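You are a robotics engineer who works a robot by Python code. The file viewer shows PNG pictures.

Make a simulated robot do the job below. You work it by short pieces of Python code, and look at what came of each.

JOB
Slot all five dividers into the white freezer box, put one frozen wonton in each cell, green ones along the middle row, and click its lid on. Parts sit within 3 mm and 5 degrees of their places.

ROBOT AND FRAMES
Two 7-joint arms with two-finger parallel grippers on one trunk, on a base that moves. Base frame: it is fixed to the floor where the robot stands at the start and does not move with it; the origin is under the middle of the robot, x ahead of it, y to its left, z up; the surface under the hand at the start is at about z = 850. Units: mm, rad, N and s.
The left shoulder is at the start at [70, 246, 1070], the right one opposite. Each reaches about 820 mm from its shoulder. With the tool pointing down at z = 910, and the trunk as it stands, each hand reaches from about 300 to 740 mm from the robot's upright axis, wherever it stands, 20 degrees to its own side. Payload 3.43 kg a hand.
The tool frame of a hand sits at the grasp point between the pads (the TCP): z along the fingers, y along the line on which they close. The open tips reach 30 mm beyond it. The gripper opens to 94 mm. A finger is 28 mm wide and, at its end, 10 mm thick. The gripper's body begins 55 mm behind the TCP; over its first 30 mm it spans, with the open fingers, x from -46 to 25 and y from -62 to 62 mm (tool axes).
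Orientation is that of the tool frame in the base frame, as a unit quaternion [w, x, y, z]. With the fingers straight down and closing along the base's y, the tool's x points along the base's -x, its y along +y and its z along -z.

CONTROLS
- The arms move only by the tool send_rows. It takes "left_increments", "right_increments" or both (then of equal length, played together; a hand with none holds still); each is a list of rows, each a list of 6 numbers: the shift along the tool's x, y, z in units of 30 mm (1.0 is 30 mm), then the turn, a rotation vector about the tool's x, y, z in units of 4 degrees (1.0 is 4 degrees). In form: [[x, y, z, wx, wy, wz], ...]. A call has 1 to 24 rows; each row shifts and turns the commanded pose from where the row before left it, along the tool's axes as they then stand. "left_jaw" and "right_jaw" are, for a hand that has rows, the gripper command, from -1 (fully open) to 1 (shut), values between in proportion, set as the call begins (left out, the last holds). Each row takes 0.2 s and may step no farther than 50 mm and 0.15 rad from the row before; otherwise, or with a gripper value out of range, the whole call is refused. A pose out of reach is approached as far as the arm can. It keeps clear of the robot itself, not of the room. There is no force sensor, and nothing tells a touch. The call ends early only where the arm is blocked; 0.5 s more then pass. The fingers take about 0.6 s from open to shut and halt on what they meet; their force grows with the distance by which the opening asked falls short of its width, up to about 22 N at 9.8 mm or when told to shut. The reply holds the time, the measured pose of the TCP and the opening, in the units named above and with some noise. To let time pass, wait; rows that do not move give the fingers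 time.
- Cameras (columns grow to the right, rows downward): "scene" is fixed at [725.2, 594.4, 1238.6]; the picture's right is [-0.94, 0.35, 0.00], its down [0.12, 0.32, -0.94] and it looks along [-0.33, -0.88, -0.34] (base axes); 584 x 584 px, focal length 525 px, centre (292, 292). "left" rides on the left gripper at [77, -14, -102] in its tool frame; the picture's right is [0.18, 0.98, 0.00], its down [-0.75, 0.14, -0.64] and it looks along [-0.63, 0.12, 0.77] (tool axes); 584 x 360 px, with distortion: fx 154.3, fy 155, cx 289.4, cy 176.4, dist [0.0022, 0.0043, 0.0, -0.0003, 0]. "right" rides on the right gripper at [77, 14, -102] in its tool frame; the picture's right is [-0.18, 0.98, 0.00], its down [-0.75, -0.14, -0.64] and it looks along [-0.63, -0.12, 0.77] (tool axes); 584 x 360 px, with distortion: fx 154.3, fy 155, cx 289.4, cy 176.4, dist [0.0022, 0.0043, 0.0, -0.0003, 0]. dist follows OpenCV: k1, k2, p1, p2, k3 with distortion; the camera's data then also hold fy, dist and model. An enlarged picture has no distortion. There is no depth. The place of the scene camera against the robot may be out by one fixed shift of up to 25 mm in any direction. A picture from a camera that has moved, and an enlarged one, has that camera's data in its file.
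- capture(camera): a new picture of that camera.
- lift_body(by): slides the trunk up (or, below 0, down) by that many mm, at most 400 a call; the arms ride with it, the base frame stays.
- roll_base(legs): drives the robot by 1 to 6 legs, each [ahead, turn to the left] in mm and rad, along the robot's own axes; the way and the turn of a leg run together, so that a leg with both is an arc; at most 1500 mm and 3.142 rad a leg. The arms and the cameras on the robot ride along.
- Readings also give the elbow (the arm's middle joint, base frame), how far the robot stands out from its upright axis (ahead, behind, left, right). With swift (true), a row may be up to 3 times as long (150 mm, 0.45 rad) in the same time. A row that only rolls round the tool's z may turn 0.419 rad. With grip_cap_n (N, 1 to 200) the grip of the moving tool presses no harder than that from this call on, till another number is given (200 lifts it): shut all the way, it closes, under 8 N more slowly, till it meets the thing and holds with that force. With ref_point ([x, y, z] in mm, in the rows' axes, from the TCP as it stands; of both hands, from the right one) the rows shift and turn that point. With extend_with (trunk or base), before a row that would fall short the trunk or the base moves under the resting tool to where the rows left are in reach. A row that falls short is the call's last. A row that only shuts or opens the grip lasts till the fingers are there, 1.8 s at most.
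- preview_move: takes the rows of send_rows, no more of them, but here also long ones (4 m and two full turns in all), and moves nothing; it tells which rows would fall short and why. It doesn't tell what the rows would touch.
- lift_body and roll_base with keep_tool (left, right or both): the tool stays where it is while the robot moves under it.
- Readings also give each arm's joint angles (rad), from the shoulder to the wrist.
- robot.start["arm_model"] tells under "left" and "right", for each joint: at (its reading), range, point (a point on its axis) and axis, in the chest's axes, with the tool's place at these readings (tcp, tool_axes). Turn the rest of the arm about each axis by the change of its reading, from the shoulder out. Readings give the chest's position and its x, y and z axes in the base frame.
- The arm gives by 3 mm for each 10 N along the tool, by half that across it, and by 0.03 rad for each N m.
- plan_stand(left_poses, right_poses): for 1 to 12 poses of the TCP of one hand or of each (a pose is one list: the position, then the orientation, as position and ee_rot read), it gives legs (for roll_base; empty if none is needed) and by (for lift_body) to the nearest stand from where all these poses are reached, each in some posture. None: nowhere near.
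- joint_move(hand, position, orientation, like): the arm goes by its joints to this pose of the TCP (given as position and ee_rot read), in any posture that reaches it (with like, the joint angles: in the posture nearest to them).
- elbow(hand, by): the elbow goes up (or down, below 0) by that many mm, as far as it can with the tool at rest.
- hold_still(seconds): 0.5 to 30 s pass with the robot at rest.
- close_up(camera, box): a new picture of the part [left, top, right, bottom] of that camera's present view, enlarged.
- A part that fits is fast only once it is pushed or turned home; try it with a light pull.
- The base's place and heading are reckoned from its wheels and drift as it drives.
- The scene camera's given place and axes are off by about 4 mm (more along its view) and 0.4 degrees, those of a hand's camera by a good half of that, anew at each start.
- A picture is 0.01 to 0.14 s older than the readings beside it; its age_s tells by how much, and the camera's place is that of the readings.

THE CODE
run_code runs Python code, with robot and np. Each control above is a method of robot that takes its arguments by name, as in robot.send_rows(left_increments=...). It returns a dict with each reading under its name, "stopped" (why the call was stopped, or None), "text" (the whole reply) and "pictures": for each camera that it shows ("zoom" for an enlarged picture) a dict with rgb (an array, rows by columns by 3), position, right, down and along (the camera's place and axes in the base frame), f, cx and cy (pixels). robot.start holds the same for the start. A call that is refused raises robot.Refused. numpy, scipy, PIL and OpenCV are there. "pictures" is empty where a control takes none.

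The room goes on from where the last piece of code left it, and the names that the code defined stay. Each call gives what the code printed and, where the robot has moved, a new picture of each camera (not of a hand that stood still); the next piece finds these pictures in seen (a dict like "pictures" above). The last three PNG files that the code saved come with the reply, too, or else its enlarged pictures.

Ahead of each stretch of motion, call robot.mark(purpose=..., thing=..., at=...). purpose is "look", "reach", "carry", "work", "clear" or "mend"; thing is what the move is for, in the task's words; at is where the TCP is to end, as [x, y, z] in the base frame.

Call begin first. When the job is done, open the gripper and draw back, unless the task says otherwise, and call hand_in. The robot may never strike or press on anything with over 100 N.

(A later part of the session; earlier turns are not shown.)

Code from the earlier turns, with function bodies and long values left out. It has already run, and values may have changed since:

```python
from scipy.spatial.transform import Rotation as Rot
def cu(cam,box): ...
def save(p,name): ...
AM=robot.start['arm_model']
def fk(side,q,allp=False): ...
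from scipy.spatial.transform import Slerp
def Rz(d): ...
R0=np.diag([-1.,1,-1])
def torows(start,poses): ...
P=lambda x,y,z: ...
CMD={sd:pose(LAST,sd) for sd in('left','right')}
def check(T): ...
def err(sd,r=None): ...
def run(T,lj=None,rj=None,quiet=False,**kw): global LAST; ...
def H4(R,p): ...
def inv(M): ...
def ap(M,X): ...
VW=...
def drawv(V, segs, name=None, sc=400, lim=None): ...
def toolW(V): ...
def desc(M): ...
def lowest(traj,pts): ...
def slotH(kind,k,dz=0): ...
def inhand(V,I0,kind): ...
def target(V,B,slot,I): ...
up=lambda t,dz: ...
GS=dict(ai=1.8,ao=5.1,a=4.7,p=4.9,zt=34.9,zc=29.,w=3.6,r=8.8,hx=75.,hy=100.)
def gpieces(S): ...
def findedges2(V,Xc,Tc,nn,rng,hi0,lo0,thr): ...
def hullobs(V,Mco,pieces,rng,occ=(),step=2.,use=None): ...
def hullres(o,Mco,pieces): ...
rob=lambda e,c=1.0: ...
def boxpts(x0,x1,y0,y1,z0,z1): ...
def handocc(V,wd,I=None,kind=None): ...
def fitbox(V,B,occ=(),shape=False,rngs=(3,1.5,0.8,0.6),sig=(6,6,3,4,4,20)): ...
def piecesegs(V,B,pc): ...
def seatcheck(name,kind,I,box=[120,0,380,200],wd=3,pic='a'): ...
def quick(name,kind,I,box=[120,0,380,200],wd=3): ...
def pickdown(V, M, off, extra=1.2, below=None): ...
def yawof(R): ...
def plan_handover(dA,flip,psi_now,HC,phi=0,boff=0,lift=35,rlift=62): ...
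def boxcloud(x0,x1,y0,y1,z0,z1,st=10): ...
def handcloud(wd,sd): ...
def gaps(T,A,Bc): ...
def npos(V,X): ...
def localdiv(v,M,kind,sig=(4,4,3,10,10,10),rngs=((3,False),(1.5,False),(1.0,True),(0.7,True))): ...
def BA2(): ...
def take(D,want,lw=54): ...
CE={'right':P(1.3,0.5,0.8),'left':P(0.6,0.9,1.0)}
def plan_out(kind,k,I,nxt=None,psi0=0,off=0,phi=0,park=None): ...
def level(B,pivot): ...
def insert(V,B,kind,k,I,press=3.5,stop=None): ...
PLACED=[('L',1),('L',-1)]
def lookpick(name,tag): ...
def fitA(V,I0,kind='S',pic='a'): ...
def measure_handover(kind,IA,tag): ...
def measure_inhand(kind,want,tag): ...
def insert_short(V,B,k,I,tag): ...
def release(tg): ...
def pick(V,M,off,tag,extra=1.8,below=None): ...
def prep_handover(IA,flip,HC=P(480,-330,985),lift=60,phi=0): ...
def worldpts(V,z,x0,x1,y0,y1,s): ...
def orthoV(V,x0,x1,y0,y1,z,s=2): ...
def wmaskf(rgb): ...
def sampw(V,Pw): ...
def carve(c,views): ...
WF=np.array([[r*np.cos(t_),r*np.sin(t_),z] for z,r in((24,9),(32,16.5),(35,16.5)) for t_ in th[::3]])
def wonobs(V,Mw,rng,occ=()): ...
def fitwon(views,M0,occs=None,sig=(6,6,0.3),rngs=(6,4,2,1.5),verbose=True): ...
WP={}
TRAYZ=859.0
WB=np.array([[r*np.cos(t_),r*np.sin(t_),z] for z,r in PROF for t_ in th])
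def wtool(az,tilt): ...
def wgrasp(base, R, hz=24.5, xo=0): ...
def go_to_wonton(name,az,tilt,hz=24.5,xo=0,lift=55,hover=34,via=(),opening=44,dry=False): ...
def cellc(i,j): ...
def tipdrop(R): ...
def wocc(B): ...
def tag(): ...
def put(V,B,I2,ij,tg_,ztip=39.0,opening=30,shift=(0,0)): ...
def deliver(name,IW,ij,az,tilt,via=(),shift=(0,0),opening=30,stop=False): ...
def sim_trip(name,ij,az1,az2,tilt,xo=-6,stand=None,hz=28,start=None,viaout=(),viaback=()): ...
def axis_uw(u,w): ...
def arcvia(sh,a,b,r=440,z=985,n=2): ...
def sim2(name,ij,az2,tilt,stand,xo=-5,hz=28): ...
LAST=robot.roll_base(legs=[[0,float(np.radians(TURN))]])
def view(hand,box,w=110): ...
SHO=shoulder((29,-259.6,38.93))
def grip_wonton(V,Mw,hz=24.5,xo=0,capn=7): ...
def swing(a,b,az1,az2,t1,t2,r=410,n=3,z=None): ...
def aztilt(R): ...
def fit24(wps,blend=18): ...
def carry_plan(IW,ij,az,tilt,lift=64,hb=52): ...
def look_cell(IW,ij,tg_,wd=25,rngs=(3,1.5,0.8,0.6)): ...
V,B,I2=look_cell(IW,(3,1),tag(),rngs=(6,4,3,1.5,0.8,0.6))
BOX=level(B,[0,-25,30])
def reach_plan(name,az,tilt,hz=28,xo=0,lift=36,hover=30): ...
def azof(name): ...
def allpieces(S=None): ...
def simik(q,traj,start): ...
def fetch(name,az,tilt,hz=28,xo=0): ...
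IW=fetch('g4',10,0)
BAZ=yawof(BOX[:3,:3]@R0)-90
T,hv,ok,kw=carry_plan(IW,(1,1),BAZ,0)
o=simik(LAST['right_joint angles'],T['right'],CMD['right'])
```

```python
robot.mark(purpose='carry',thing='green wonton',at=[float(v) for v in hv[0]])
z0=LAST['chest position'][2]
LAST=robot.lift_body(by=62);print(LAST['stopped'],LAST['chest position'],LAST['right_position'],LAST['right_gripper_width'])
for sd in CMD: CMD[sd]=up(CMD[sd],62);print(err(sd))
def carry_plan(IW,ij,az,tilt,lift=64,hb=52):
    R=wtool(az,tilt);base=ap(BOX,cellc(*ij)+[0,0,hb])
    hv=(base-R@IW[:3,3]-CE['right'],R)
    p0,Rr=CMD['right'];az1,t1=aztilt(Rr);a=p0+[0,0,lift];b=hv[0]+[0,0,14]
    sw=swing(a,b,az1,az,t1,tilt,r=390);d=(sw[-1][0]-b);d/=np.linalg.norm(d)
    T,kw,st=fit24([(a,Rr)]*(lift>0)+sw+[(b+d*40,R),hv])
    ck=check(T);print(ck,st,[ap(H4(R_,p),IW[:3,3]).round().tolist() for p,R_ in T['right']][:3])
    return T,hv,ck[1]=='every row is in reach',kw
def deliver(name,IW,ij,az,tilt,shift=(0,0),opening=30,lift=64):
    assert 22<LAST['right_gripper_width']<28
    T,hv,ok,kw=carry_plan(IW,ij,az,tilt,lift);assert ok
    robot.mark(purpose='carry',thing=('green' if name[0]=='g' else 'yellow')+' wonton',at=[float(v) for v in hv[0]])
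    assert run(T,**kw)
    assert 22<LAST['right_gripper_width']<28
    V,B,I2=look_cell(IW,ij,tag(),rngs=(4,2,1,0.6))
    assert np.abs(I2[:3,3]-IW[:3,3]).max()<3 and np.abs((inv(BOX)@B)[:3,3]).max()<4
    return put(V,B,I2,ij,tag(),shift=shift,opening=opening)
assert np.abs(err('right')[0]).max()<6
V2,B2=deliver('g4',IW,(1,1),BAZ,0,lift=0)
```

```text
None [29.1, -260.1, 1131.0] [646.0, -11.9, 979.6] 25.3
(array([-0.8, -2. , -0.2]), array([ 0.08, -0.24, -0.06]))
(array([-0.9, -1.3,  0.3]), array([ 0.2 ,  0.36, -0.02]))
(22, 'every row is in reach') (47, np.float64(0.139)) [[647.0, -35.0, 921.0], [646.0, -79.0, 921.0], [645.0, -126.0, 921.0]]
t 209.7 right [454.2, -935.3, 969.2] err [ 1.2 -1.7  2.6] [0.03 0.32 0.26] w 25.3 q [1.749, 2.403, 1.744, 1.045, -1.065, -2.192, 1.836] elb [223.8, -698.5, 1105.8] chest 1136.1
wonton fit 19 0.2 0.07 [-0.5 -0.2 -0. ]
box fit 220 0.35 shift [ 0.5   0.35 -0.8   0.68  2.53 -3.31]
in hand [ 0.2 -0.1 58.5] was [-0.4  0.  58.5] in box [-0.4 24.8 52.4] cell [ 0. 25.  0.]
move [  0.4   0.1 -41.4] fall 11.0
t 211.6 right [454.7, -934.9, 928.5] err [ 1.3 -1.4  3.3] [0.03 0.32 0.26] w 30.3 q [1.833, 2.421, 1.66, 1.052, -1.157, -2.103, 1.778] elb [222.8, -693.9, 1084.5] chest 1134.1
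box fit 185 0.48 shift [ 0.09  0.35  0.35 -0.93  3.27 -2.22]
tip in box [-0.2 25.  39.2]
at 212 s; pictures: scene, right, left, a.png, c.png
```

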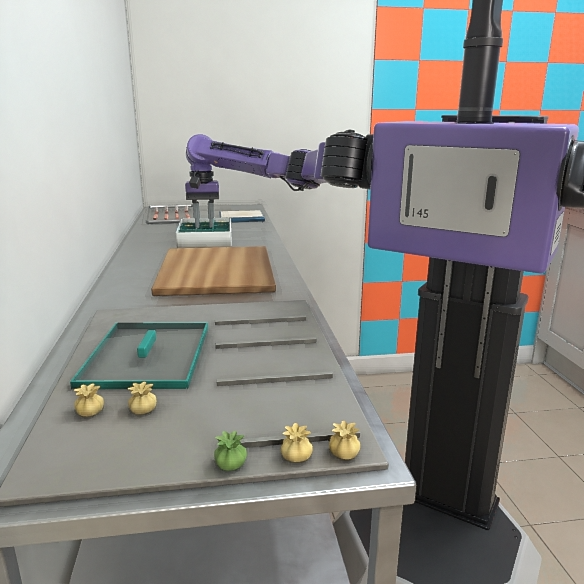

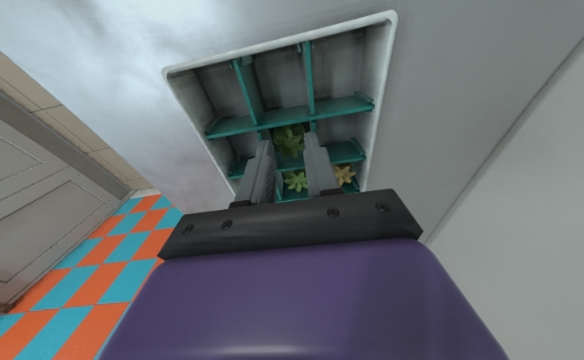

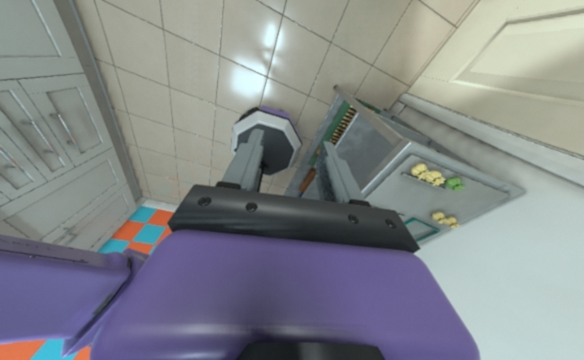

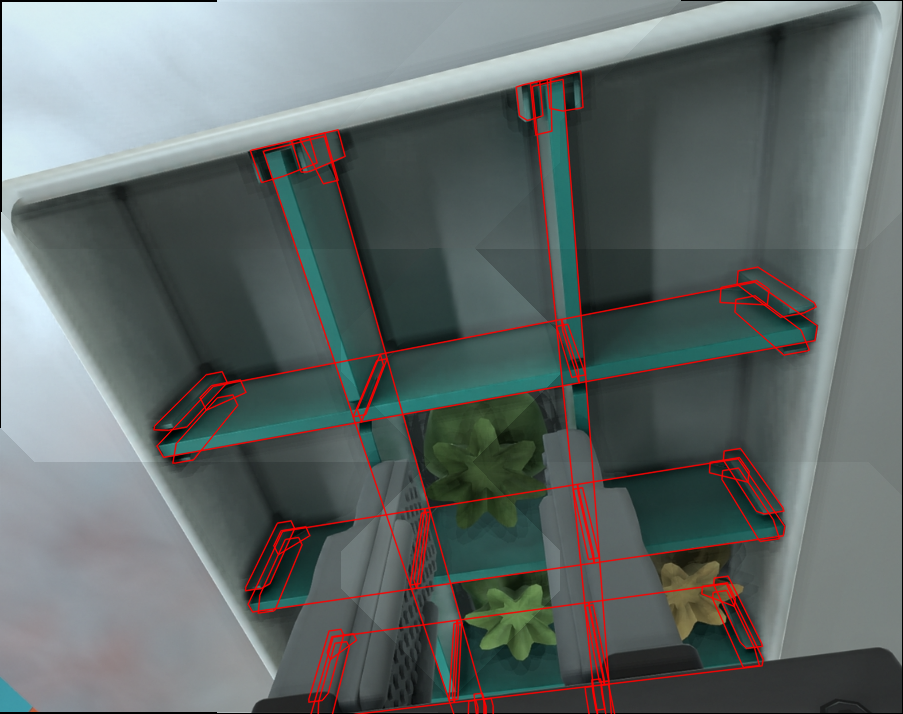

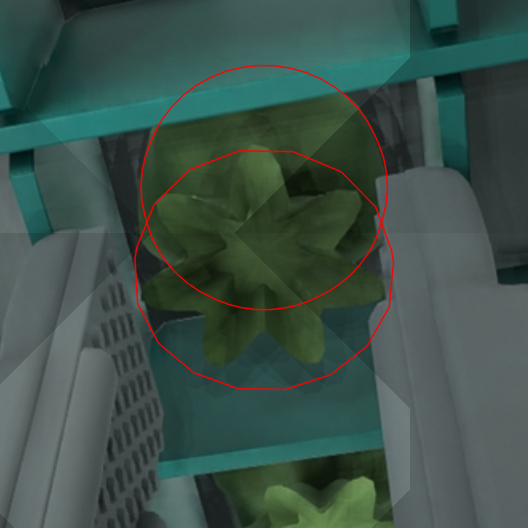

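```python
BOX=H4(Rz(-12.25),[449.5,-959.1,857.5]);BAZ=-102.25
CE['right']=P(-2,-0.5,1.5)
IW=fetch('y5',35,6,xo=-3)
CE['right']=P(1.3,-1.3,2.5)
V2,B2=deliver('y5',IW,(1,2),BAZ+90,6)
```

```text
(23, 'every row is in reach') (47, np.float64(0.141)) [918, 930, 930, 930, 930, 930, 930, 930, 930, 930, 930, 930, 930, 930, 930, 931, 931, 931, 931, 931, 931, 921, 913]
t 216.8 right [703.0, -13.3, 946.2] err [-1.4  0.2  0.5] [-0.15  0.54  0.21] w 30.3 q [1.597, 0.438, 1.527, 0.867, -1.021, -1.778, 1.051] elb [511.2, -310.1, 1138.4] chest 1132.2
wonton fit 29 0.35 -0.02 [-0.9  0.5  0. ]
[9.4, -1.1, 86.4]
corr [ -0.3  -1.3 -28.3]
t 220.1 right [702.8, -16.3, 918.4] err [-1.3 -1.4  1. ] [0.29 0.32 0.  ] w 25.0 q [1.564, 0.452, 1.497, 0.888, -1.054, -1.696, 1.025] elb [514.4, -311.7, 1131.6] chest 1132.1
(23, 'every row is in reach') (47, np.float64(0.063)) [[705.0, -15.0, 883.0], [703.0, -25.0, 922.0], [695.0, -71.0, 923.0]]
t 225.3 right [501.6, -945.4, 967.3] err [-1.1 -1.5  1.7] [0.09 0.34 0.18] w 25.0 q [1.92, 2.264, 1.834, 0.908, -1.271, -2.175, 0.208] elb [269.7, -695.0, 1084.3] chest 1132.5
wonton fit 25 0.27 -0.03 [0.1 0.4 0. ]
box fit 285 0.38 shift [-0.02 -0.24 -0.53 -0.51 -0.04 -1.09]
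in hand [ 5.4  0.1 58.4] was [ 5.7 -0.1 58.4] in box [49.3 25.7 50.4] cell [50.75 25.    0.  ]
move [  1.3  -1.  -38.5] fall 12.0
t 227.3 right [504.3, -946.4, 930.0] err [ 0.3 -1.5  2.8] [-0.02  0.35  0.17] w 30.0 q [2.004, 2.279, 1.742, 0.897, -1.354, -2.075, 0.14] elb [270.1, -691.7, 1065.7] chest 1132.7
box fit 207 0.37 shift [-0.44  0.75 -0.58  0.5  -0.75 -0.96]
tip in box [54.2 25.2 40.4]
at 227 s; pictures: scene, right, b.png, a.png, c.png
```

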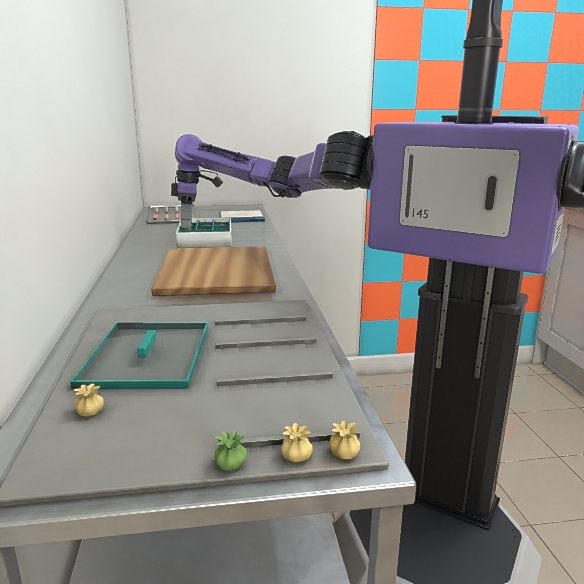

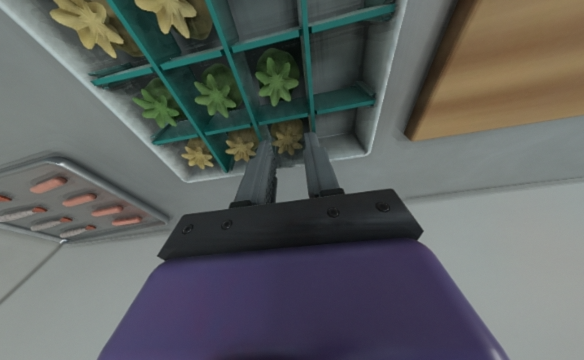

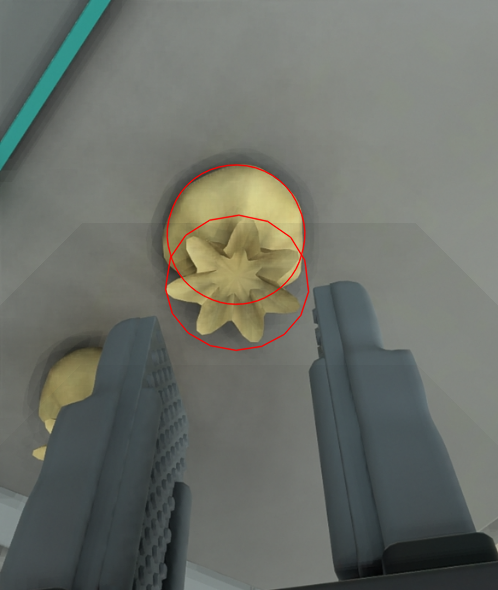

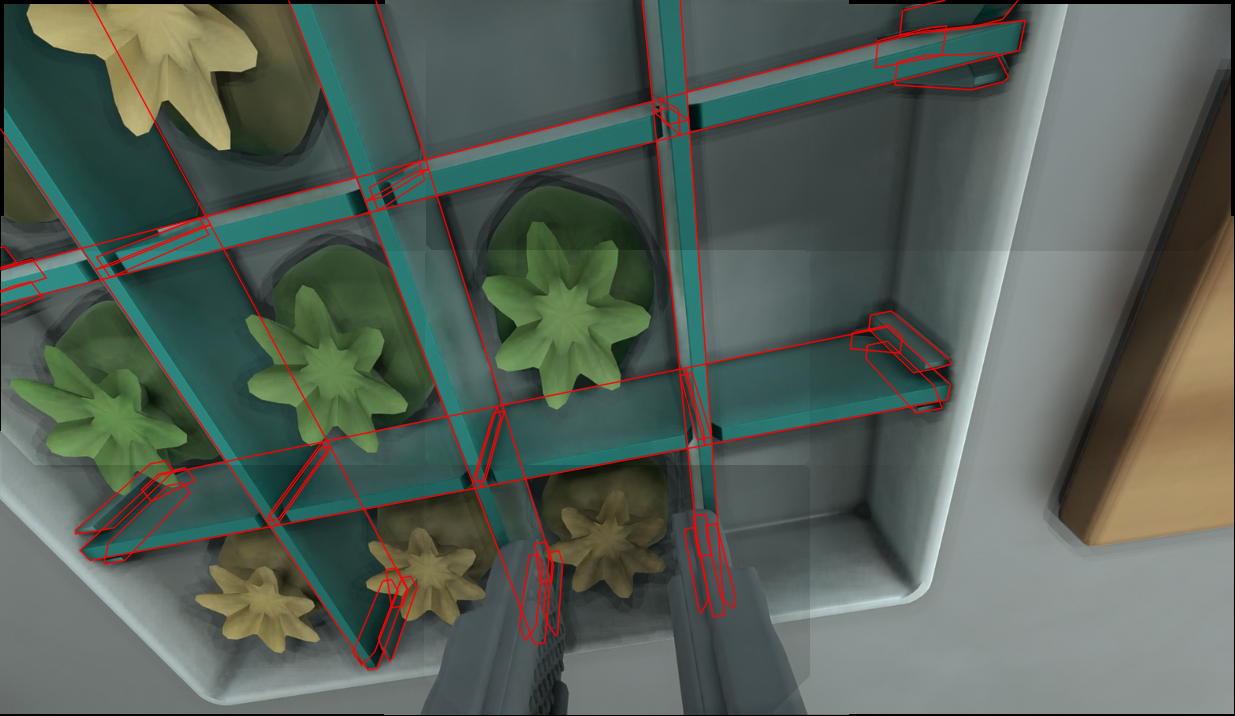

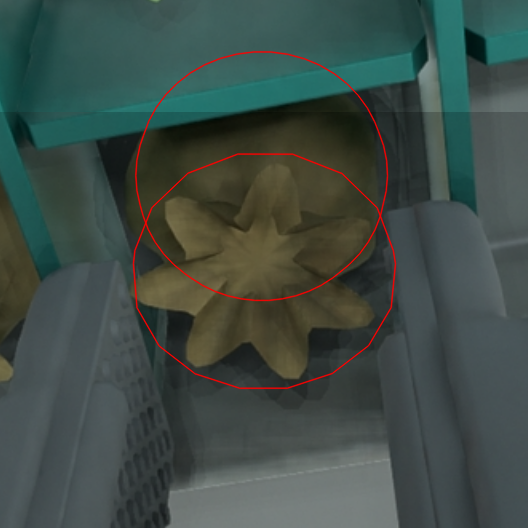

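```python
CE['right']=P(-1.5,-0.5,1.2)
IW=fetch('y6',33,15,xo=-5)
CE['right']=P(0,-1.3,2.2)
V2,B2=deliver('y6',IW,(0,2),BAZ+90,15,shift=(0,-1.0),opening=29)
```

```text
(22, 'every row is in reach') (48, np.float64(0.059)) [919, 930, 930, 930, 930, 930, 930, 930, 930, 930, 930, 930, 930, 930, 930, 930, 930, 930, 930, 930, 921, 912]
t 232.3 right [765.8, -34.1, 948.6] err [-1.8 -1.7  2.1] [-0.05  0.48  0.17] w 30.0 q [1.658, 0.469, 1.354, 0.78, -1.047, -1.508, 0.852] elb [515.8, -319.6, 1149.1] chest 1132.7
wonton fit 33 0.31 -0.22 [-1.   0.6  0. ]
[19.7, -0.9, 87.2]
corr [  0.3  -0.7 -30.6]
t 235.0 right [767.0, -33.2, 918.3] err [-0.9 -0.1  2.4] [-0.16  0.45  0.16] w 24.5 q [1.593, 0.464, 1.381, 0.764, -1.105, -1.454, 0.831] elb [515.7, -317.4, 1134.8] chest 1135.3
(22, 'every row is in reach') (46, np.float64(0.061)) [[771.0, -31.0, 881.0], [768.0, -41.0, 920.0], [755.0, -85.0, 921.0]]
t 240.0 right [511.7, -896.0, 968.8] err [-0.2 -2.3  2.7] [-0.04  0.21  0.43] w 24.7 q [2.072, 2.463, 1.798, 1.326, -1.274, -2.145, 0.363] elb [222.7, -682.2, 1039.2] chest 1132.1
wonton fit 30 0.35 -0.06 [-0.5 -0.4  0. ]
box fit 160 0.49 shift [-0.27 -0.01  0.29 -0.81 -1.45 -0.82]
in hand [12.6 -0.2 57.5] was [12.  -0.1 57.6] in box [50.5 75.2 52.2] cell [50.75 75.75  0.  ]
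move [  0.1  -0.5 -39.3] fall 12.9
t 242.1 right [512.2, -895.3, 929.6] err [ 0.2 -1.1  2.9] [-0.14  0.22  0.3 ] w 29.1 q [2.152, 2.501, 1.721, 1.333, -1.375, -2.059, 0.293] elb [224.1, -675.4, 1019.5] chest 1131.8
box fit 96 0.64 shift [-0.41  0.68 -0.21 -1.53  0.7   2.54]
tip in box [55.5 75.2 42.1]
at 242 s; pictures: scene, right, b.png, a.png, c.png
```

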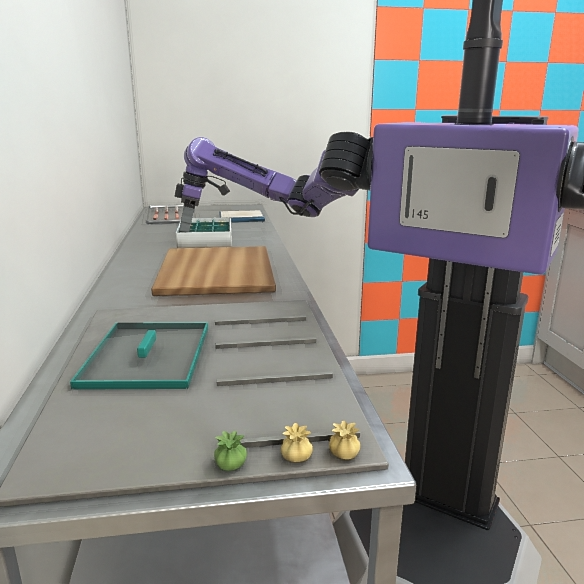

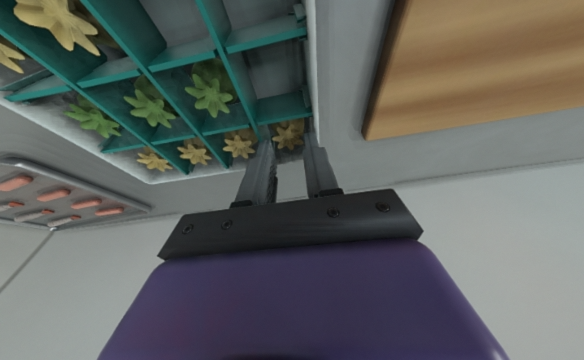

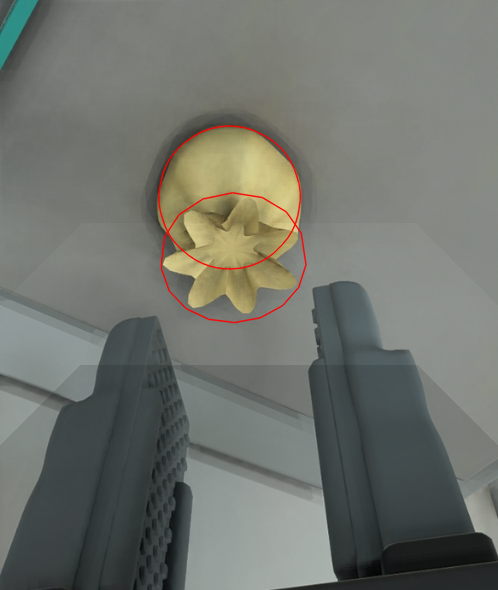

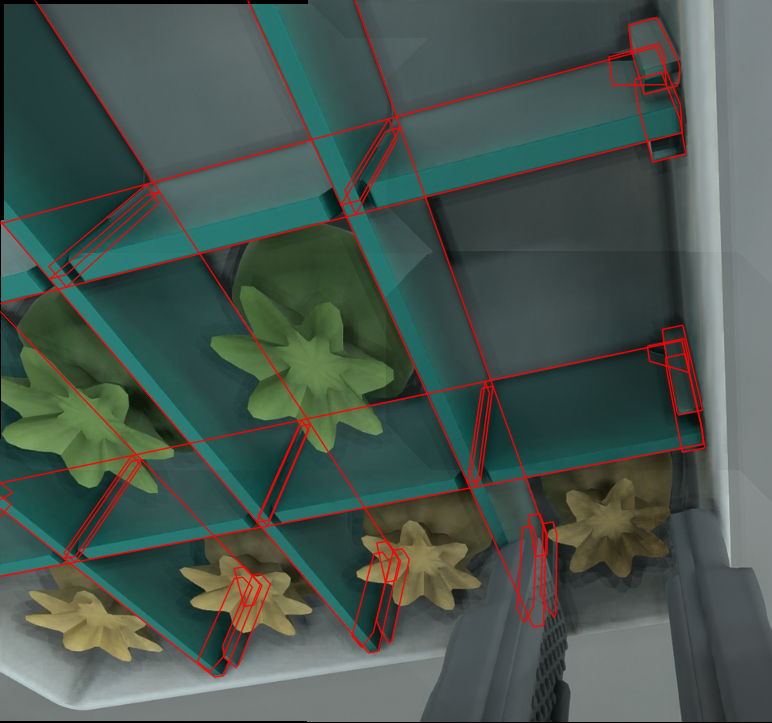

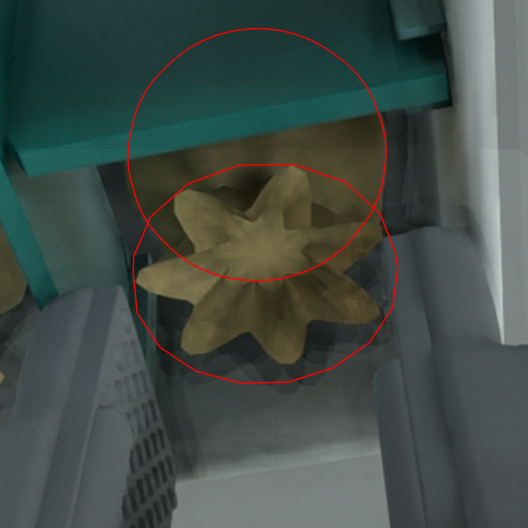

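```python
CE['right']=P(-2,-0.7,2)
IW=fetch('g2',52,18,xo=-6)
CE['right']=P(0.8,-1.5,2.5)
for az2 in (BAZ,BAZ+90):
    T,hv,ok,kw=carry_plan(IW,(0,1),az2,18)
    print(robot.preview_move(right_increments=torows(CMD['right'],T['right'][1::2]+[hv,up(hv,-40)]))['text'])
def simik2(T,z):
    o=simik(LAST['right_joint angles'],[up(t_,1070-z) for t_ in T['right']],up(CMD['right'],1070-z))
    for q,e in o[2::3]: print(q.round(2),(e+[0,0,z-1070]).round())
T,hv,ok,kw=carry_plan(IW,(0,1),BAZ,18);simik2(T,1132)
```

```text
(24, 'every row is in reach') (47, np.float64(0.092)) [917, 929, 929, 929, 929, 929, 929, 929, 929, 929, 929, 929, 929, 929, 929, 929, 929, 929, 929, 929, 929, 929, 920, 911]
t 247.4 right [614.9, 129.2, 947.3] err [-2.4 -0.4  1.9] [-0.15  0.64  0.16] w 29.6 q [1.707, 0.12, 1.237, 0.798, -0.981, -1.375, 0.826] elb [468.2, -233.2, 1161.3] chest 1130.6
wonton fit 34 0.38 -0.23 [-1.4 -0.4  0.1]
[22.1, -2.0, 83.5]
corr [  1.6  -0.6 -27.4]
t 250.4 right [616.0, 127.7, 919.5] err [-2.9 -1.3  1.5] [0.05 0.48 0.16] w 24.6 q [1.66, 0.122, 1.243, 0.791, -1.033, -1.326, 0.81] elb [469.4, -231.8, 1143.7] chest 1130.0
(24, 'every row is in reach') (50, np.float64(0.151)) [[622.0, 132.0, 886.0], [622.0, 115.0, 923.0], [624.0, 69.0, 923.0]]
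every row is in reach
(24, 'every row is in reach') (48, np.float64(0.097)) [[622.0, 132.0, 885.0], [622.0, 118.0, 923.0], [623.0, 70.0, 923.0]]
every row is in reach
(24, 'every row is in reach') (50, np.float64(0.151)) [[622.0, 132.0, 886.0], [622.0, 115.0, 923.0], [624.0, 69.0, 923.0]]
[ 1.86  0.36  1.17  1.18 -1.02 -1.4   1.17] [ 497. -295. 1202.]
[ 2.11  0.75  0.97  1.71 -1.1  -1.45  1.73] [ 510. -418. 1236.]
[ 2.38  1.18  0.75  2.05 -1.15 -1.68  2.1 ] [ 483. -545. 1210.]
[ 2.54  1.84  0.79  2.23 -1.1  -2.34  2.4 ] [ 406. -638. 1074.]
[ 2.33  2.26  1.2   2.27 -0.99 -2.69  2.5 ] [ 304. -664. 1012.]
[ 2.27  2.51  1.47  2.14 -1.   -2.81  2.45] [ 233. -662.  991.]
[ 2.28  2.56  1.65  1.85 -1.13 -2.86  2.47] [ 220. -659.  988.]
[ 2.47  2.5   1.76  1.59 -1.48 -2.85  2.29] [ 255. -647.  967.]
at 250 s; pictures: scene, right, b.png
```

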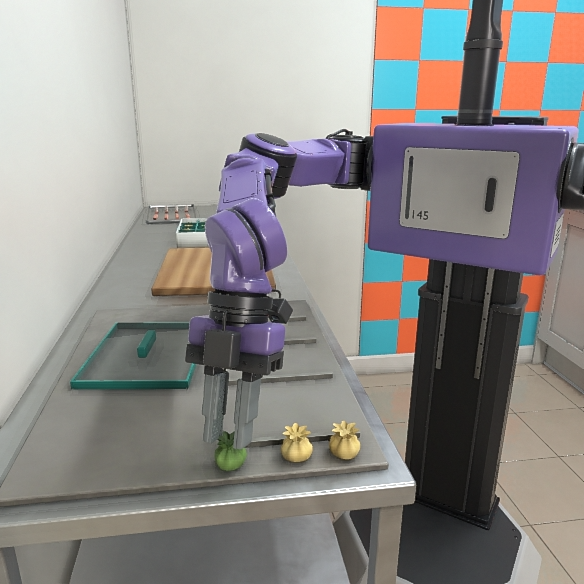

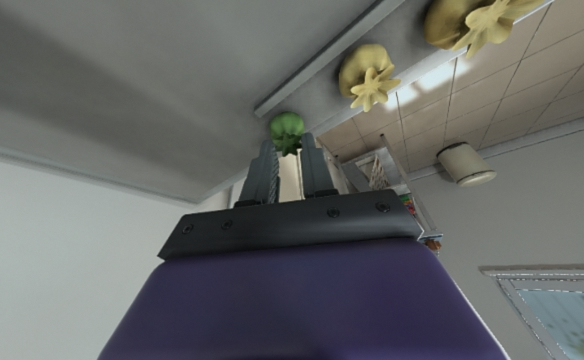

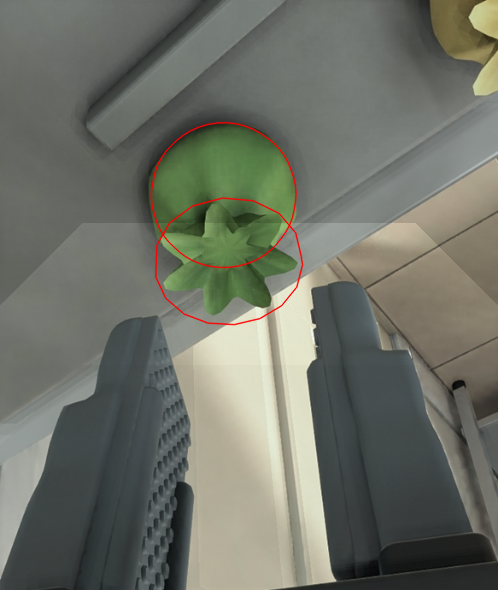

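```python
for az2 in (BAZ+90,BAZ+180):
    T,hv,ok,kw=carry_plan(IW,(0,1),az2,18);print(az2,robot.preview_move(right_increments=torows(CMD['right'],T['right'][1::2]+[hv,up(hv,-40)]))['text'])
    T['right']=T['right']+[up(hv,-13),up(hv,-26),up(hv,-40)];simik2(T,1132)
```

```text
(24, 'every row is in reach') (48, np.float64(0.097)) [[622.0, 132.0, 885.0], [622.0, 118.0, 923.0], [623.0, 70.0, 923.0]]
-12.25 every row is in reach
[ 1.85  0.38  1.21  1.18 -1.02 -1.39  1.04] [ 501. -300. 1198.]
[ 2.03  0.84  1.08  1.74 -1.14 -1.4   1.3 ] [ 516. -439. 1214.]
[ 2.2   1.35  0.98  2.07 -1.22 -1.59  1.39] [ 475. -572. 1171.]
[ 2.26  1.91  1.08  2.25 -1.2  -1.95  1.32] [ 378. -656. 1075.]
[ 2.23  2.35  1.33  2.27 -1.13 -2.18  1.11] [ 271. -671. 1014.]
[ 2.23  2.57  1.56  2.13 -1.07 -2.31  0.87] [ 214. -661.  993.]
[ 2.37  2.57  1.78  1.85 -1.08 -2.56  0.73] [ 226. -651.  974.]
[ 2.56  2.52  1.98  1.53 -1.33 -2.71  0.53] [ 256. -637.  955.]
[ 2.69  2.56  1.95  1.53 -1.55 -2.6   0.35] [ 268. -617.  932.]
(24, 'every row is in reach') (49, np.float64(0.039)) [[622.0, 132.0, 885.0], [622.0, 118.0, 923.0], [623.0, 70.0, 923.0]]
77.75 every row is in reach
[ 1.83  0.4   1.24  1.19 -1.02 -1.39  0.9 ] [ 504. -305. 1193.]
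[ 1.94  0.92  1.19  1.72 -1.1  -1.39  0.85] [ 519. -455. 1193.]
[ 2.03  1.43  1.17  2.02 -1.1  -1.53  0.64] [ 467. -586. 1152.]
[ 2.07  1.92  1.26  2.13 -1.   -1.79  0.35] [ 369. -663. 1089.]
[ 2.06  2.28  1.43  2.07 -0.83 -2.07  0.03] [ 276. -684. 1050.]
[ 2.02  2.47  1.6   1.86 -0.67 -2.33 -0.27] [ 220. -683. 1042.]
[ 1.97  2.48  1.74  1.46 -0.57 -2.57 -0.58] [ 211. -686. 1054.]
[ 2.    2.35  1.86  0.98 -0.68 -2.77 -0.86] [ 249. -690. 1064.]
[ 2.18  2.36  1.84  0.98 -0.86 -2.77 -0.92] [ 258. -680. 1033.]
at 250 s; pictures: scene
```

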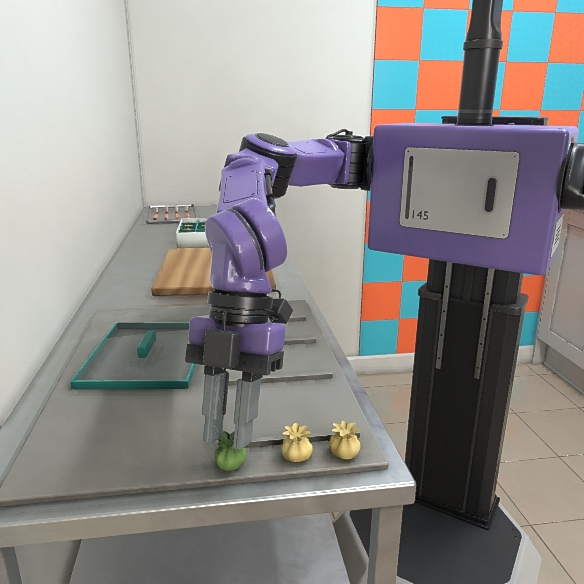

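```python
V2,B2=deliver('g2',IW,(0,1),BAZ+180,18)
```

```text
(24, 'every row is in reach') (49, np.float64(0.039)) [[622.0, 132.0, 885.0], [622.0, 118.0, 923.0], [623.0, 70.0, 923.0]]
t 255.9 right [464.3, -888.0, 968.7] err [ 0.5 -0.6  2.8] [ 0.2   0.28 -0.04] w 24.6 q [1.796, 2.374, 1.759, 0.972, -0.651, -2.482, -1.079] elb [236.1, -695.7, 1098.3] chest 1133.3
wonton fit 32 0.2 -0.08 [-0.9 -1.1  0. ]
box fit 193 0.44 shift [-0.76  0.17 -0.78  0.77  0.83  7.06]
in hand [15.7 -0.2 56.7] was [14.4 -0.2 57.2] in box [-0.5 74.2 51.7] cell [ 0.   75.75  0.  ]
move [  0.8   1.5 -38.7] fall 13.0
t 258.3 right [464.8, -888.2, 931.6] err [ 0.3 -2.2  4.4] [-0.02  0.56 -0.07] w 29.5 q [1.901, 2.389, 1.689, 0.981, -0.78, -2.403, -1.152] elb [235.4, -693.3, 1075.7] chest 1133.3
box fit 143 0.44 shift [-0.75 -0.41  0.22  3.18  0.19  6.62]
tip in box [ 0.3 82.  43.6]
at 258 s; pictures: scene, right, a.png, c.png
```

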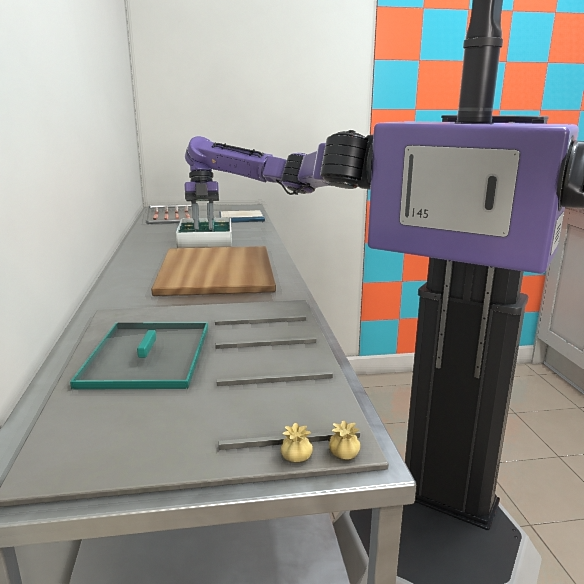

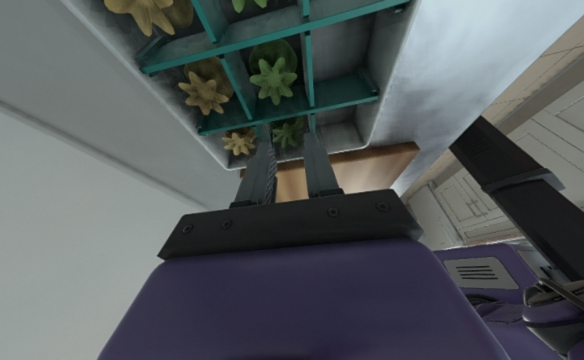

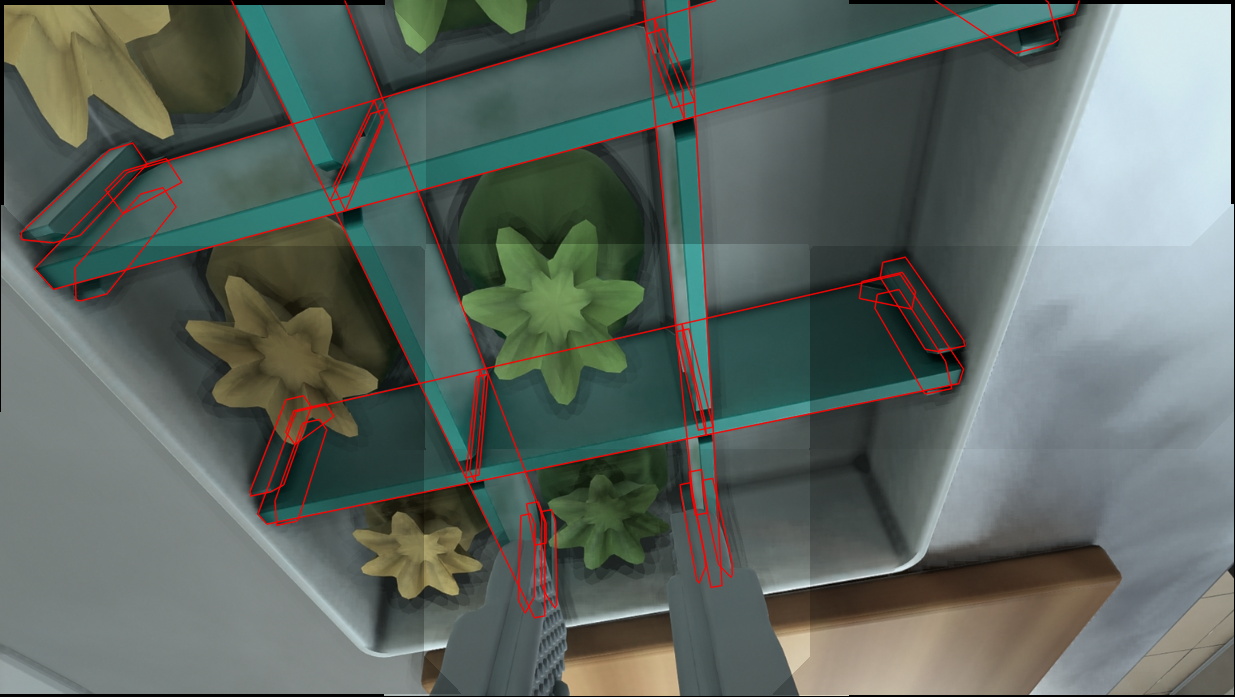

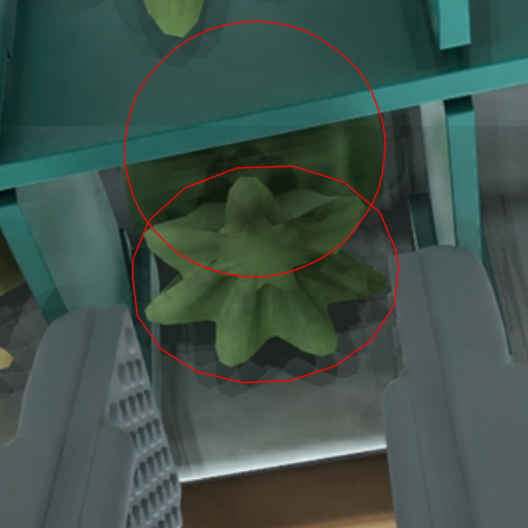

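```python
CE['right']=P(-2.5,-0.8,2)
IW=fetch('y3',62,18,xo=-6)
CE['right']=P(0.5,-1.2,2.8)
T,hv,ok,kw=carry_plan(IW,(0,0),BAZ+180,18);print(robot.preview_move(right_increments=torows(CMD['right'],T['right'][1::2]+[hv,up(hv,-40)]))['text'])
T['right']=T['right']+[up(hv,-13),up(hv,-26),up(hv,-40)];simik2(T,1132)
```

```text
(24, 'every row is in reach') (48, np.float64(0.028)) [918, 929, 929, 929, 929, 929, 929, 929, 929, 929, 929, 929, 929, 929, 929, 929, 929, 929, 929, 929, 929, 929, 920, 911]
t 263.8 right [541.2, 140.6, 947.0] err [-2.3  0.6  1.9] [0.14 0.5  0.09] w 29.5 q [1.667, 0.183, 1.395, 1.068, -1.143, -1.419, 0.904] elb [480.9, -242.3, 1155.0] chest 1132.1
wonton fit 34 0.4 -0.1 [ 0.1 -0.8  0. ]
[24.1, -1.4, 83.7]
corr [  0.3  -1.3 -28.2]
t 266.4 right [541.1, 138.5, 919.5] err [-2.7 -0.2  2.7] [-0.07  0.64  0.09] w 24.3 q [1.623, 0.185, 1.384, 1.07, -1.192, -1.374, 0.895] elb [479.6, -244.8, 1142.4] chest 1130.9
(24, 'every row is in reach') (49, np.float64(0.027)) [[546.0, 142.0, 884.0], [549.0, 127.0, 922.0], [559.0, 78.0, 922.0]]
every row is in reach
[ 1.75  0.44  1.41  1.37 -1.13 -1.47  0.94] [ 510. -312. 1175.]
[ 1.79  0.95  1.39  1.83 -1.14 -1.48  0.84] [ 522. -458. 1168.]
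[ 1.81  1.45  1.4   2.08 -1.09 -1.56  0.58] [ 466. -588. 1143.]
[ 1.84  1.91  1.44  2.16 -0.97 -1.71  0.23] [ 365. -668. 1110.]
[ 1.86  2.29  1.52  2.1  -0.81 -1.93 -0.11] [ 262. -693. 1083.]
[ 1.85  2.53  1.63  1.91 -0.66 -2.16 -0.42] [ 192. -688. 1072.]
[ 1.85  2.57  1.73  1.57 -0.56 -2.44 -0.69] [ 182. -687. 1073.]
[ 1.89  2.54  1.81  1.18 -0.59 -2.66 -0.92] [ 189. -687. 1068.]
[ 2.04  2.55  1.78  1.18 -0.74 -2.66 -0.96] [ 196. -679. 1036.]
at 266 s; pictures: scene, right, b.png
```

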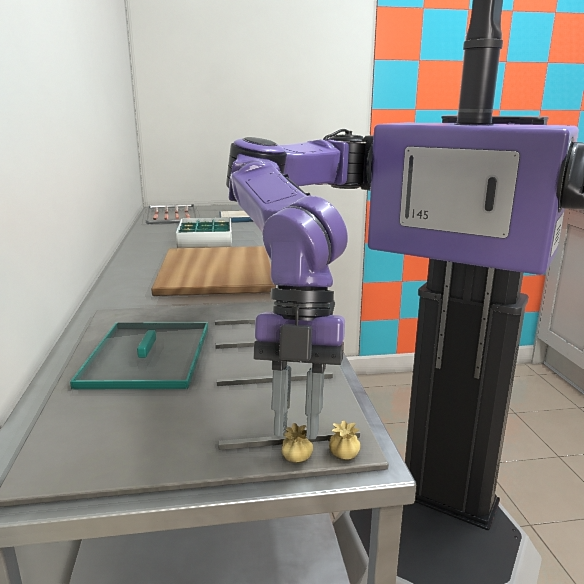

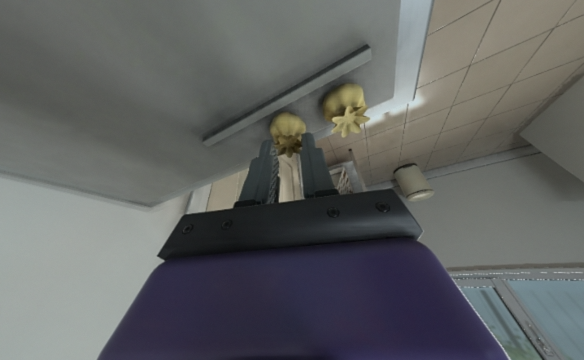

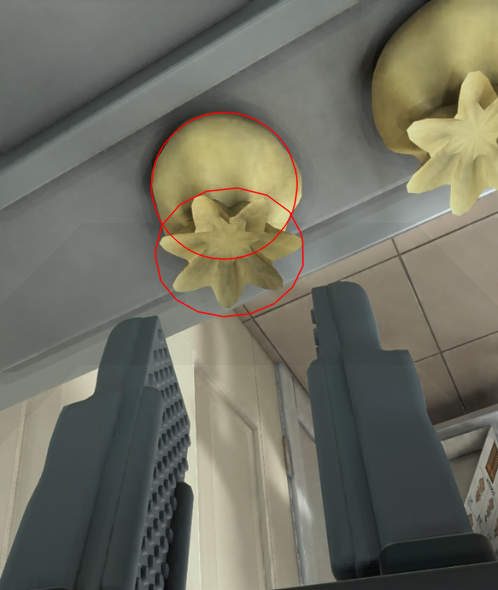

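```python
V2,B2=deliver('y3',IW,(0,0),BAZ+180,18,shift=(0.9,0),opening=28.5)
```

```text
(24, 'every row is in reach') (49, np.float64(0.027)) [[546.0, 142.0, 884.0], [549.0, 127.0, 922.0], [559.0, 78.0, 922.0]]
t 273.6 right [416.2, -876.4, 969.1] err [1.8 0.4 3.5] [0.1  0.17 0.2 ] w 24.2 q [2.962, 1.084, -2.241, 1.176, 1.435, -1.85, -2.433] elb [408.4, -613.4, 1248.1] chest 1131.6
wonton fit 31 0.32 0.03 [0.1 0.3 0. ]
box fit 138 0.47 shift [-1.99 -0.13 -0.57  1.86  0.63  4.09]
in hand [14.3 -0.2 57.2] was [14.6 -0.2 57.2] in box [-50.6  76.8  53.3] cell [-50.75  75.75   0.  ]
move [  0.5  -1.1 -40.2] fall 13.0
t 275.5 right [414.8, -881.0, 929.6] err [-0.1 -3.1  4.3] [0.12 0.33 0.22] w 28.6 q [2.77, 1.21, -2.164, 1.166, 1.602, -1.854, -2.489] elb [426.5, -615.6, 1213.2] chest 1131.3
box fit 94 0.41 shift [-0.74  1.57  0.32  2.84 -0.3   4.62]
tip in box [-50.1  80.3  42.6]
at 276 s; pictures: scene, right, a.png, c.png
```

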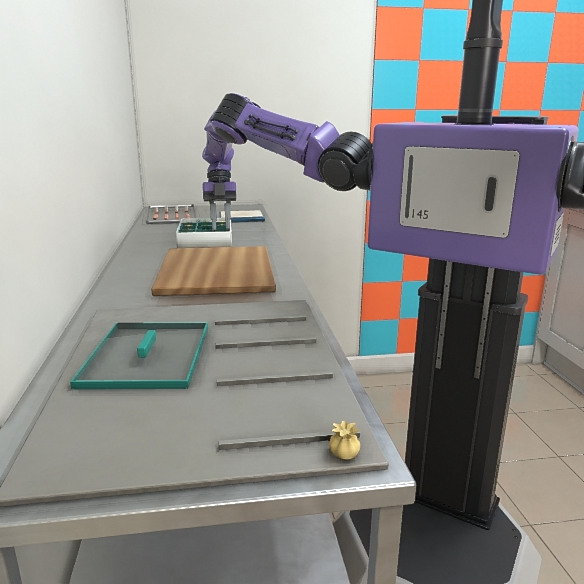

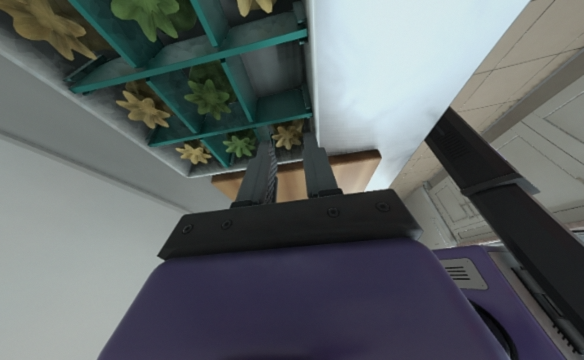

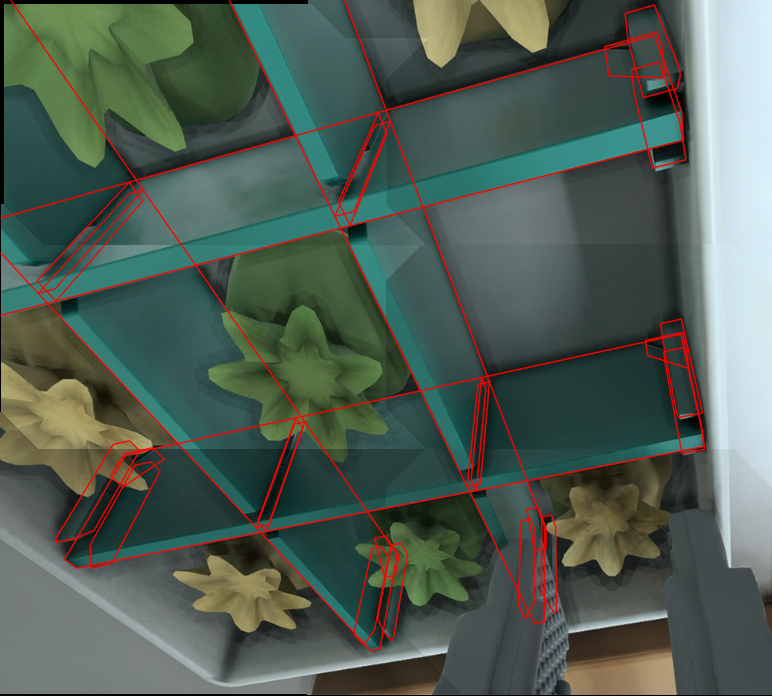

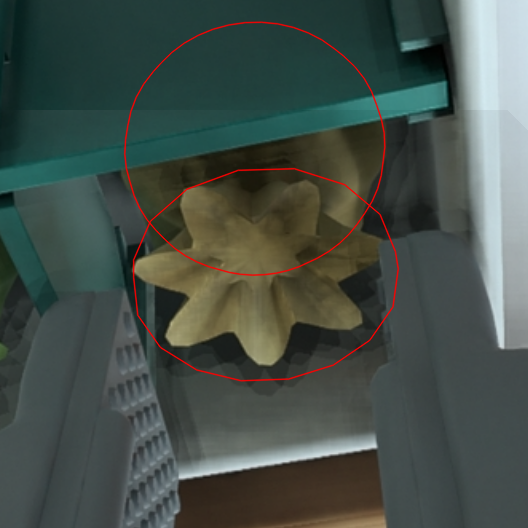

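```python
print(LAST['text'])
CE['right']=P(-2.5,-0.3,2.2)
for az,tl in ((66,12),(66,18),(30,12)):
    T,g,ok,kw=reach_plan('y4',az,tl,28,-5);simik2(T,1132)
s=cu('scene',[170,195,240,265]);save(s,'b')
```

```text
t: 275.5
left_position: [107.5, 265.9, 1101.4]
left_ee_rot: [0.001, 0.705, 0.709, 0.002]
left_gripper_width: 53.7
left_joint angles: [2.201, 1.436, 1.398, 2.051, -0.302, -2.489, -0.609]
left_elbow: [-205.1, 231.6, 1167.9]
right_position: [414.8, -881.0, 929.6]
right_ee_rot: [0.12, -0.621, 0.768, 0.101]
right_gripper_width: 28.6
right_joint angles: [2.77, 1.21, -2.164, 1.166, 1.602, -1.854, -2.489]
right_elbow: [426.5, -615.6, 1213.2]
right joints allow a turn about the tool's z of: [5.411, -0.524]
trunk travel left (down, up): [-712.0, 128.0]
robot x, y, heading: [28.6, -259.4, 0.679]
stands out: [448.0, 272.0, 596.0, 812.0]
chest position: [29.0, -261.2, 1131.3]
chest axes: [[0.7781, 0.6281, -0.0001], [-0.6281, 0.7781, 0.0001], [0.0002, 0.0, 1.0]]
(24, "right hand would fall short: row 19 (row 19: the arm would meet the robot's body; short by 24.0 mm and 0.0 rad; another posture of the arm reaches the last pose; with extend_with the robot looks for a place from which the rows are in reach)") (49, np.float64(0.024)) [917, 927, 927, 928, 928, 928, 928, 928, 928, 928, 928, 929, 929, 929, 929, 929, 929, 929, 929, 929, 930, 930, 921, 912]
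[ 2.55  0.88 -1.86  1.53  1.48 -1.7  -2.49] [ 455. -542. 1272.]
[ 2.39  0.48 -1.55  1.89  1.48 -1.52 -2.4 ] [ 469. -428. 1308.]
[ 2.34  0.11 -1.29  2.09  1.54 -1.4  -2.17] [ 440. -321. 1324.]
[ 2.36 -0.26 -1.01  2.18  1.63 -1.31 -1.86] [ 373. -235. 1324.]
[ 2.54 -0.4  -0.6   2.12  1.5  -1.08 -1.47] [ 313. -221. 1343.]
[ 2.62 -0.4  -0.2   1.9   1.16 -0.86 -0.94] [ 295. -223. 1350.]
[ 2.47 -0.4   0.04  1.49  0.74 -0.87 -0.28] [ 313. -200. 1322.]
[ 2.17 -0.4   0.21  1.01  0.35 -1.04  0.24] [ 345. -168. 1258.]
(24, "right hand would fall short: row 19 (row 19: the arm would meet the robot's body; short by 11.0 mm and 0.0 rad; another posture of the arm reaches the last pose; with extend_with the robot looks for a place from which the rows are in reach)") (49, np.float64(0.021)) [917, 927, 927, 927, 928, 928, 928, 928, 928, 928, 928, 928, 928, 928, 928, 928, 929, 929, 929, 929, 929, 929, 920, 911]
[ 2.56  0.89 -1.86  1.51  1.48 -1.72 -2.48] [ 453. -545. 1271.]
[ 2.41  0.5  -1.56  1.88  1.48 -1.54 -2.39] [ 467. -435. 1309.]
[ 2.36  0.14 -1.29  2.08  1.55 -1.42 -2.18] [ 441. -332. 1327.]
[ 2.38 -0.22 -1.01  2.18  1.65 -1.31 -1.9 ] [ 377. -246. 1330.]
[ 2.53 -0.4  -0.63  2.15  1.6  -1.11 -1.55] [ 315. -221. 1342.]
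[ 2.63 -0.4  -0.21  1.95  1.28 -0.82 -1.08] [ 292. -226. 1353.]
[ 2.52 -0.4   0.05  1.59  0.83 -0.74 -0.43] [ 305. -206. 1331.]
[ 2.27 -0.4   0.22  1.18  0.36 -0.82  0.13] [ 335. -176. 1279.]
(24, "right hand would fall short: row 13, 20 (row 13: the arm would meet the robot's body; short by 32.0 mm and 0.017 rad; another posture of the arm reaches the last pose; with extend_with the robot looks for a place from which the rows are in reach)") (49, np.float64(0.086)) [917, 927, 927, 928, 928, 928, 928, 928, 928, 928, 928, 928, 929, 929, 929, 929, 929, 929, 929, 929, 930, 930, 921, 912]
[ 2.56  0.87 -1.86  1.54  1.5  -1.69 -2.43] [ 454. -542. 1273.]
[ 2.39  0.47 -1.56  1.93  1.51 -1.49 -2.28] [ 467. -425. 1311.]
[ 2.34  0.08 -1.3   2.13  1.59 -1.35 -2.  ] [ 435. -314. 1325.]
[ 2.36 -0.31 -1.01  2.23  1.68 -1.24 -1.63] [ 361. -225. 1323.]
[ 2.6  -0.4  -0.53  2.16  1.42 -0.91 -1.14] [ 302. -228. 1353.]
[ 2.65 -0.4  -0.14  1.92  0.99 -0.74 -0.42] [ 288. -227. 1355.]
[ 2.48 -0.4   0.1   1.48  0.51 -0.85  0.44] [ 310. -200. 1323.]
[ 2.13 -0.4   0.29  0.95  0.12 -1.14  1.07] [ 347. -164. 1249.]
at 276 s; pictures: scene, b.png
```

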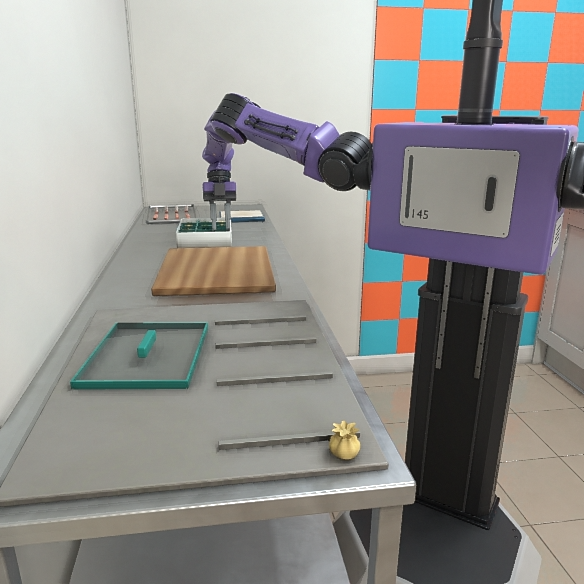

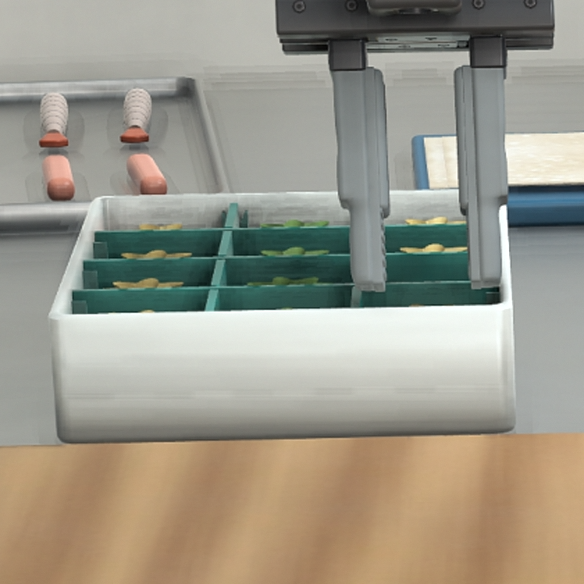

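```python
def pol(az,r,z): return P(*(SHO+r*np.array([np.cos(np.radians(az)),np.sin(np.radians(az))])),z)
def reach_custom(name,az,tilt,rs,xo=-5,azs=(-50,-25,0,25,45)):
    R=wtool(az,tilt);g,_=wgrasp(WP[name],R,28,xo);g=g-CE['right']
    p0,Rr=CMD['right'];az1,t1=aztilt(Rr);hv=(g+[0,0,30],R);a=p0+[0,0,36];b=hv[0]+[0,0,18]
    sw=[(pol(an,r,a[2]),wtool(az1+(az-az1)*(k+1)/6,t1+(tilt-t1)*(k+1)/6)) for k,(an,r) in enumerate(zip(azs,rs))]
    d=(sw[-1][0]-b);d/=np.linalg.norm(d)
    T,kw,st=fit24([(a,Rr)]+sw+[(b+d*40,R),hv],blend=30);ck=check(T);print(rs,ck,st,max(t_[0][0]*0.983-t_[0][1]*0.18 for t_ in T['right']).round())
    return T,g,ck[1]=='every row is in reach',kw
for rs in ((430,400,410,460,530),(440,420,440,500,560),(430,390,390,420,490)):
    T,g,ok,kw=reach_custom('y4',70,16,rs)
```

```text
(430, 400, 410, 460, 530) (24, 'every row is in reach') (51, np.float64(0.007)) 708.0
(440, 420, 440, 500, 560) (24, 'every row is in reach') (52, np.float64(0.007)) 737.0
(430, 390, 390, 420, 490) (24, "right hand would fall short: row 20 (row 20: the arm would meet the robot's body; short by 12.0 mm and 0.0 rad; another posture of the arm reaches the last pose; with extend_with the robot looks for a place from which the rows are in reach)") (50, np.float64(0.007)) 690.0
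at 276 s; pictures: scene
```

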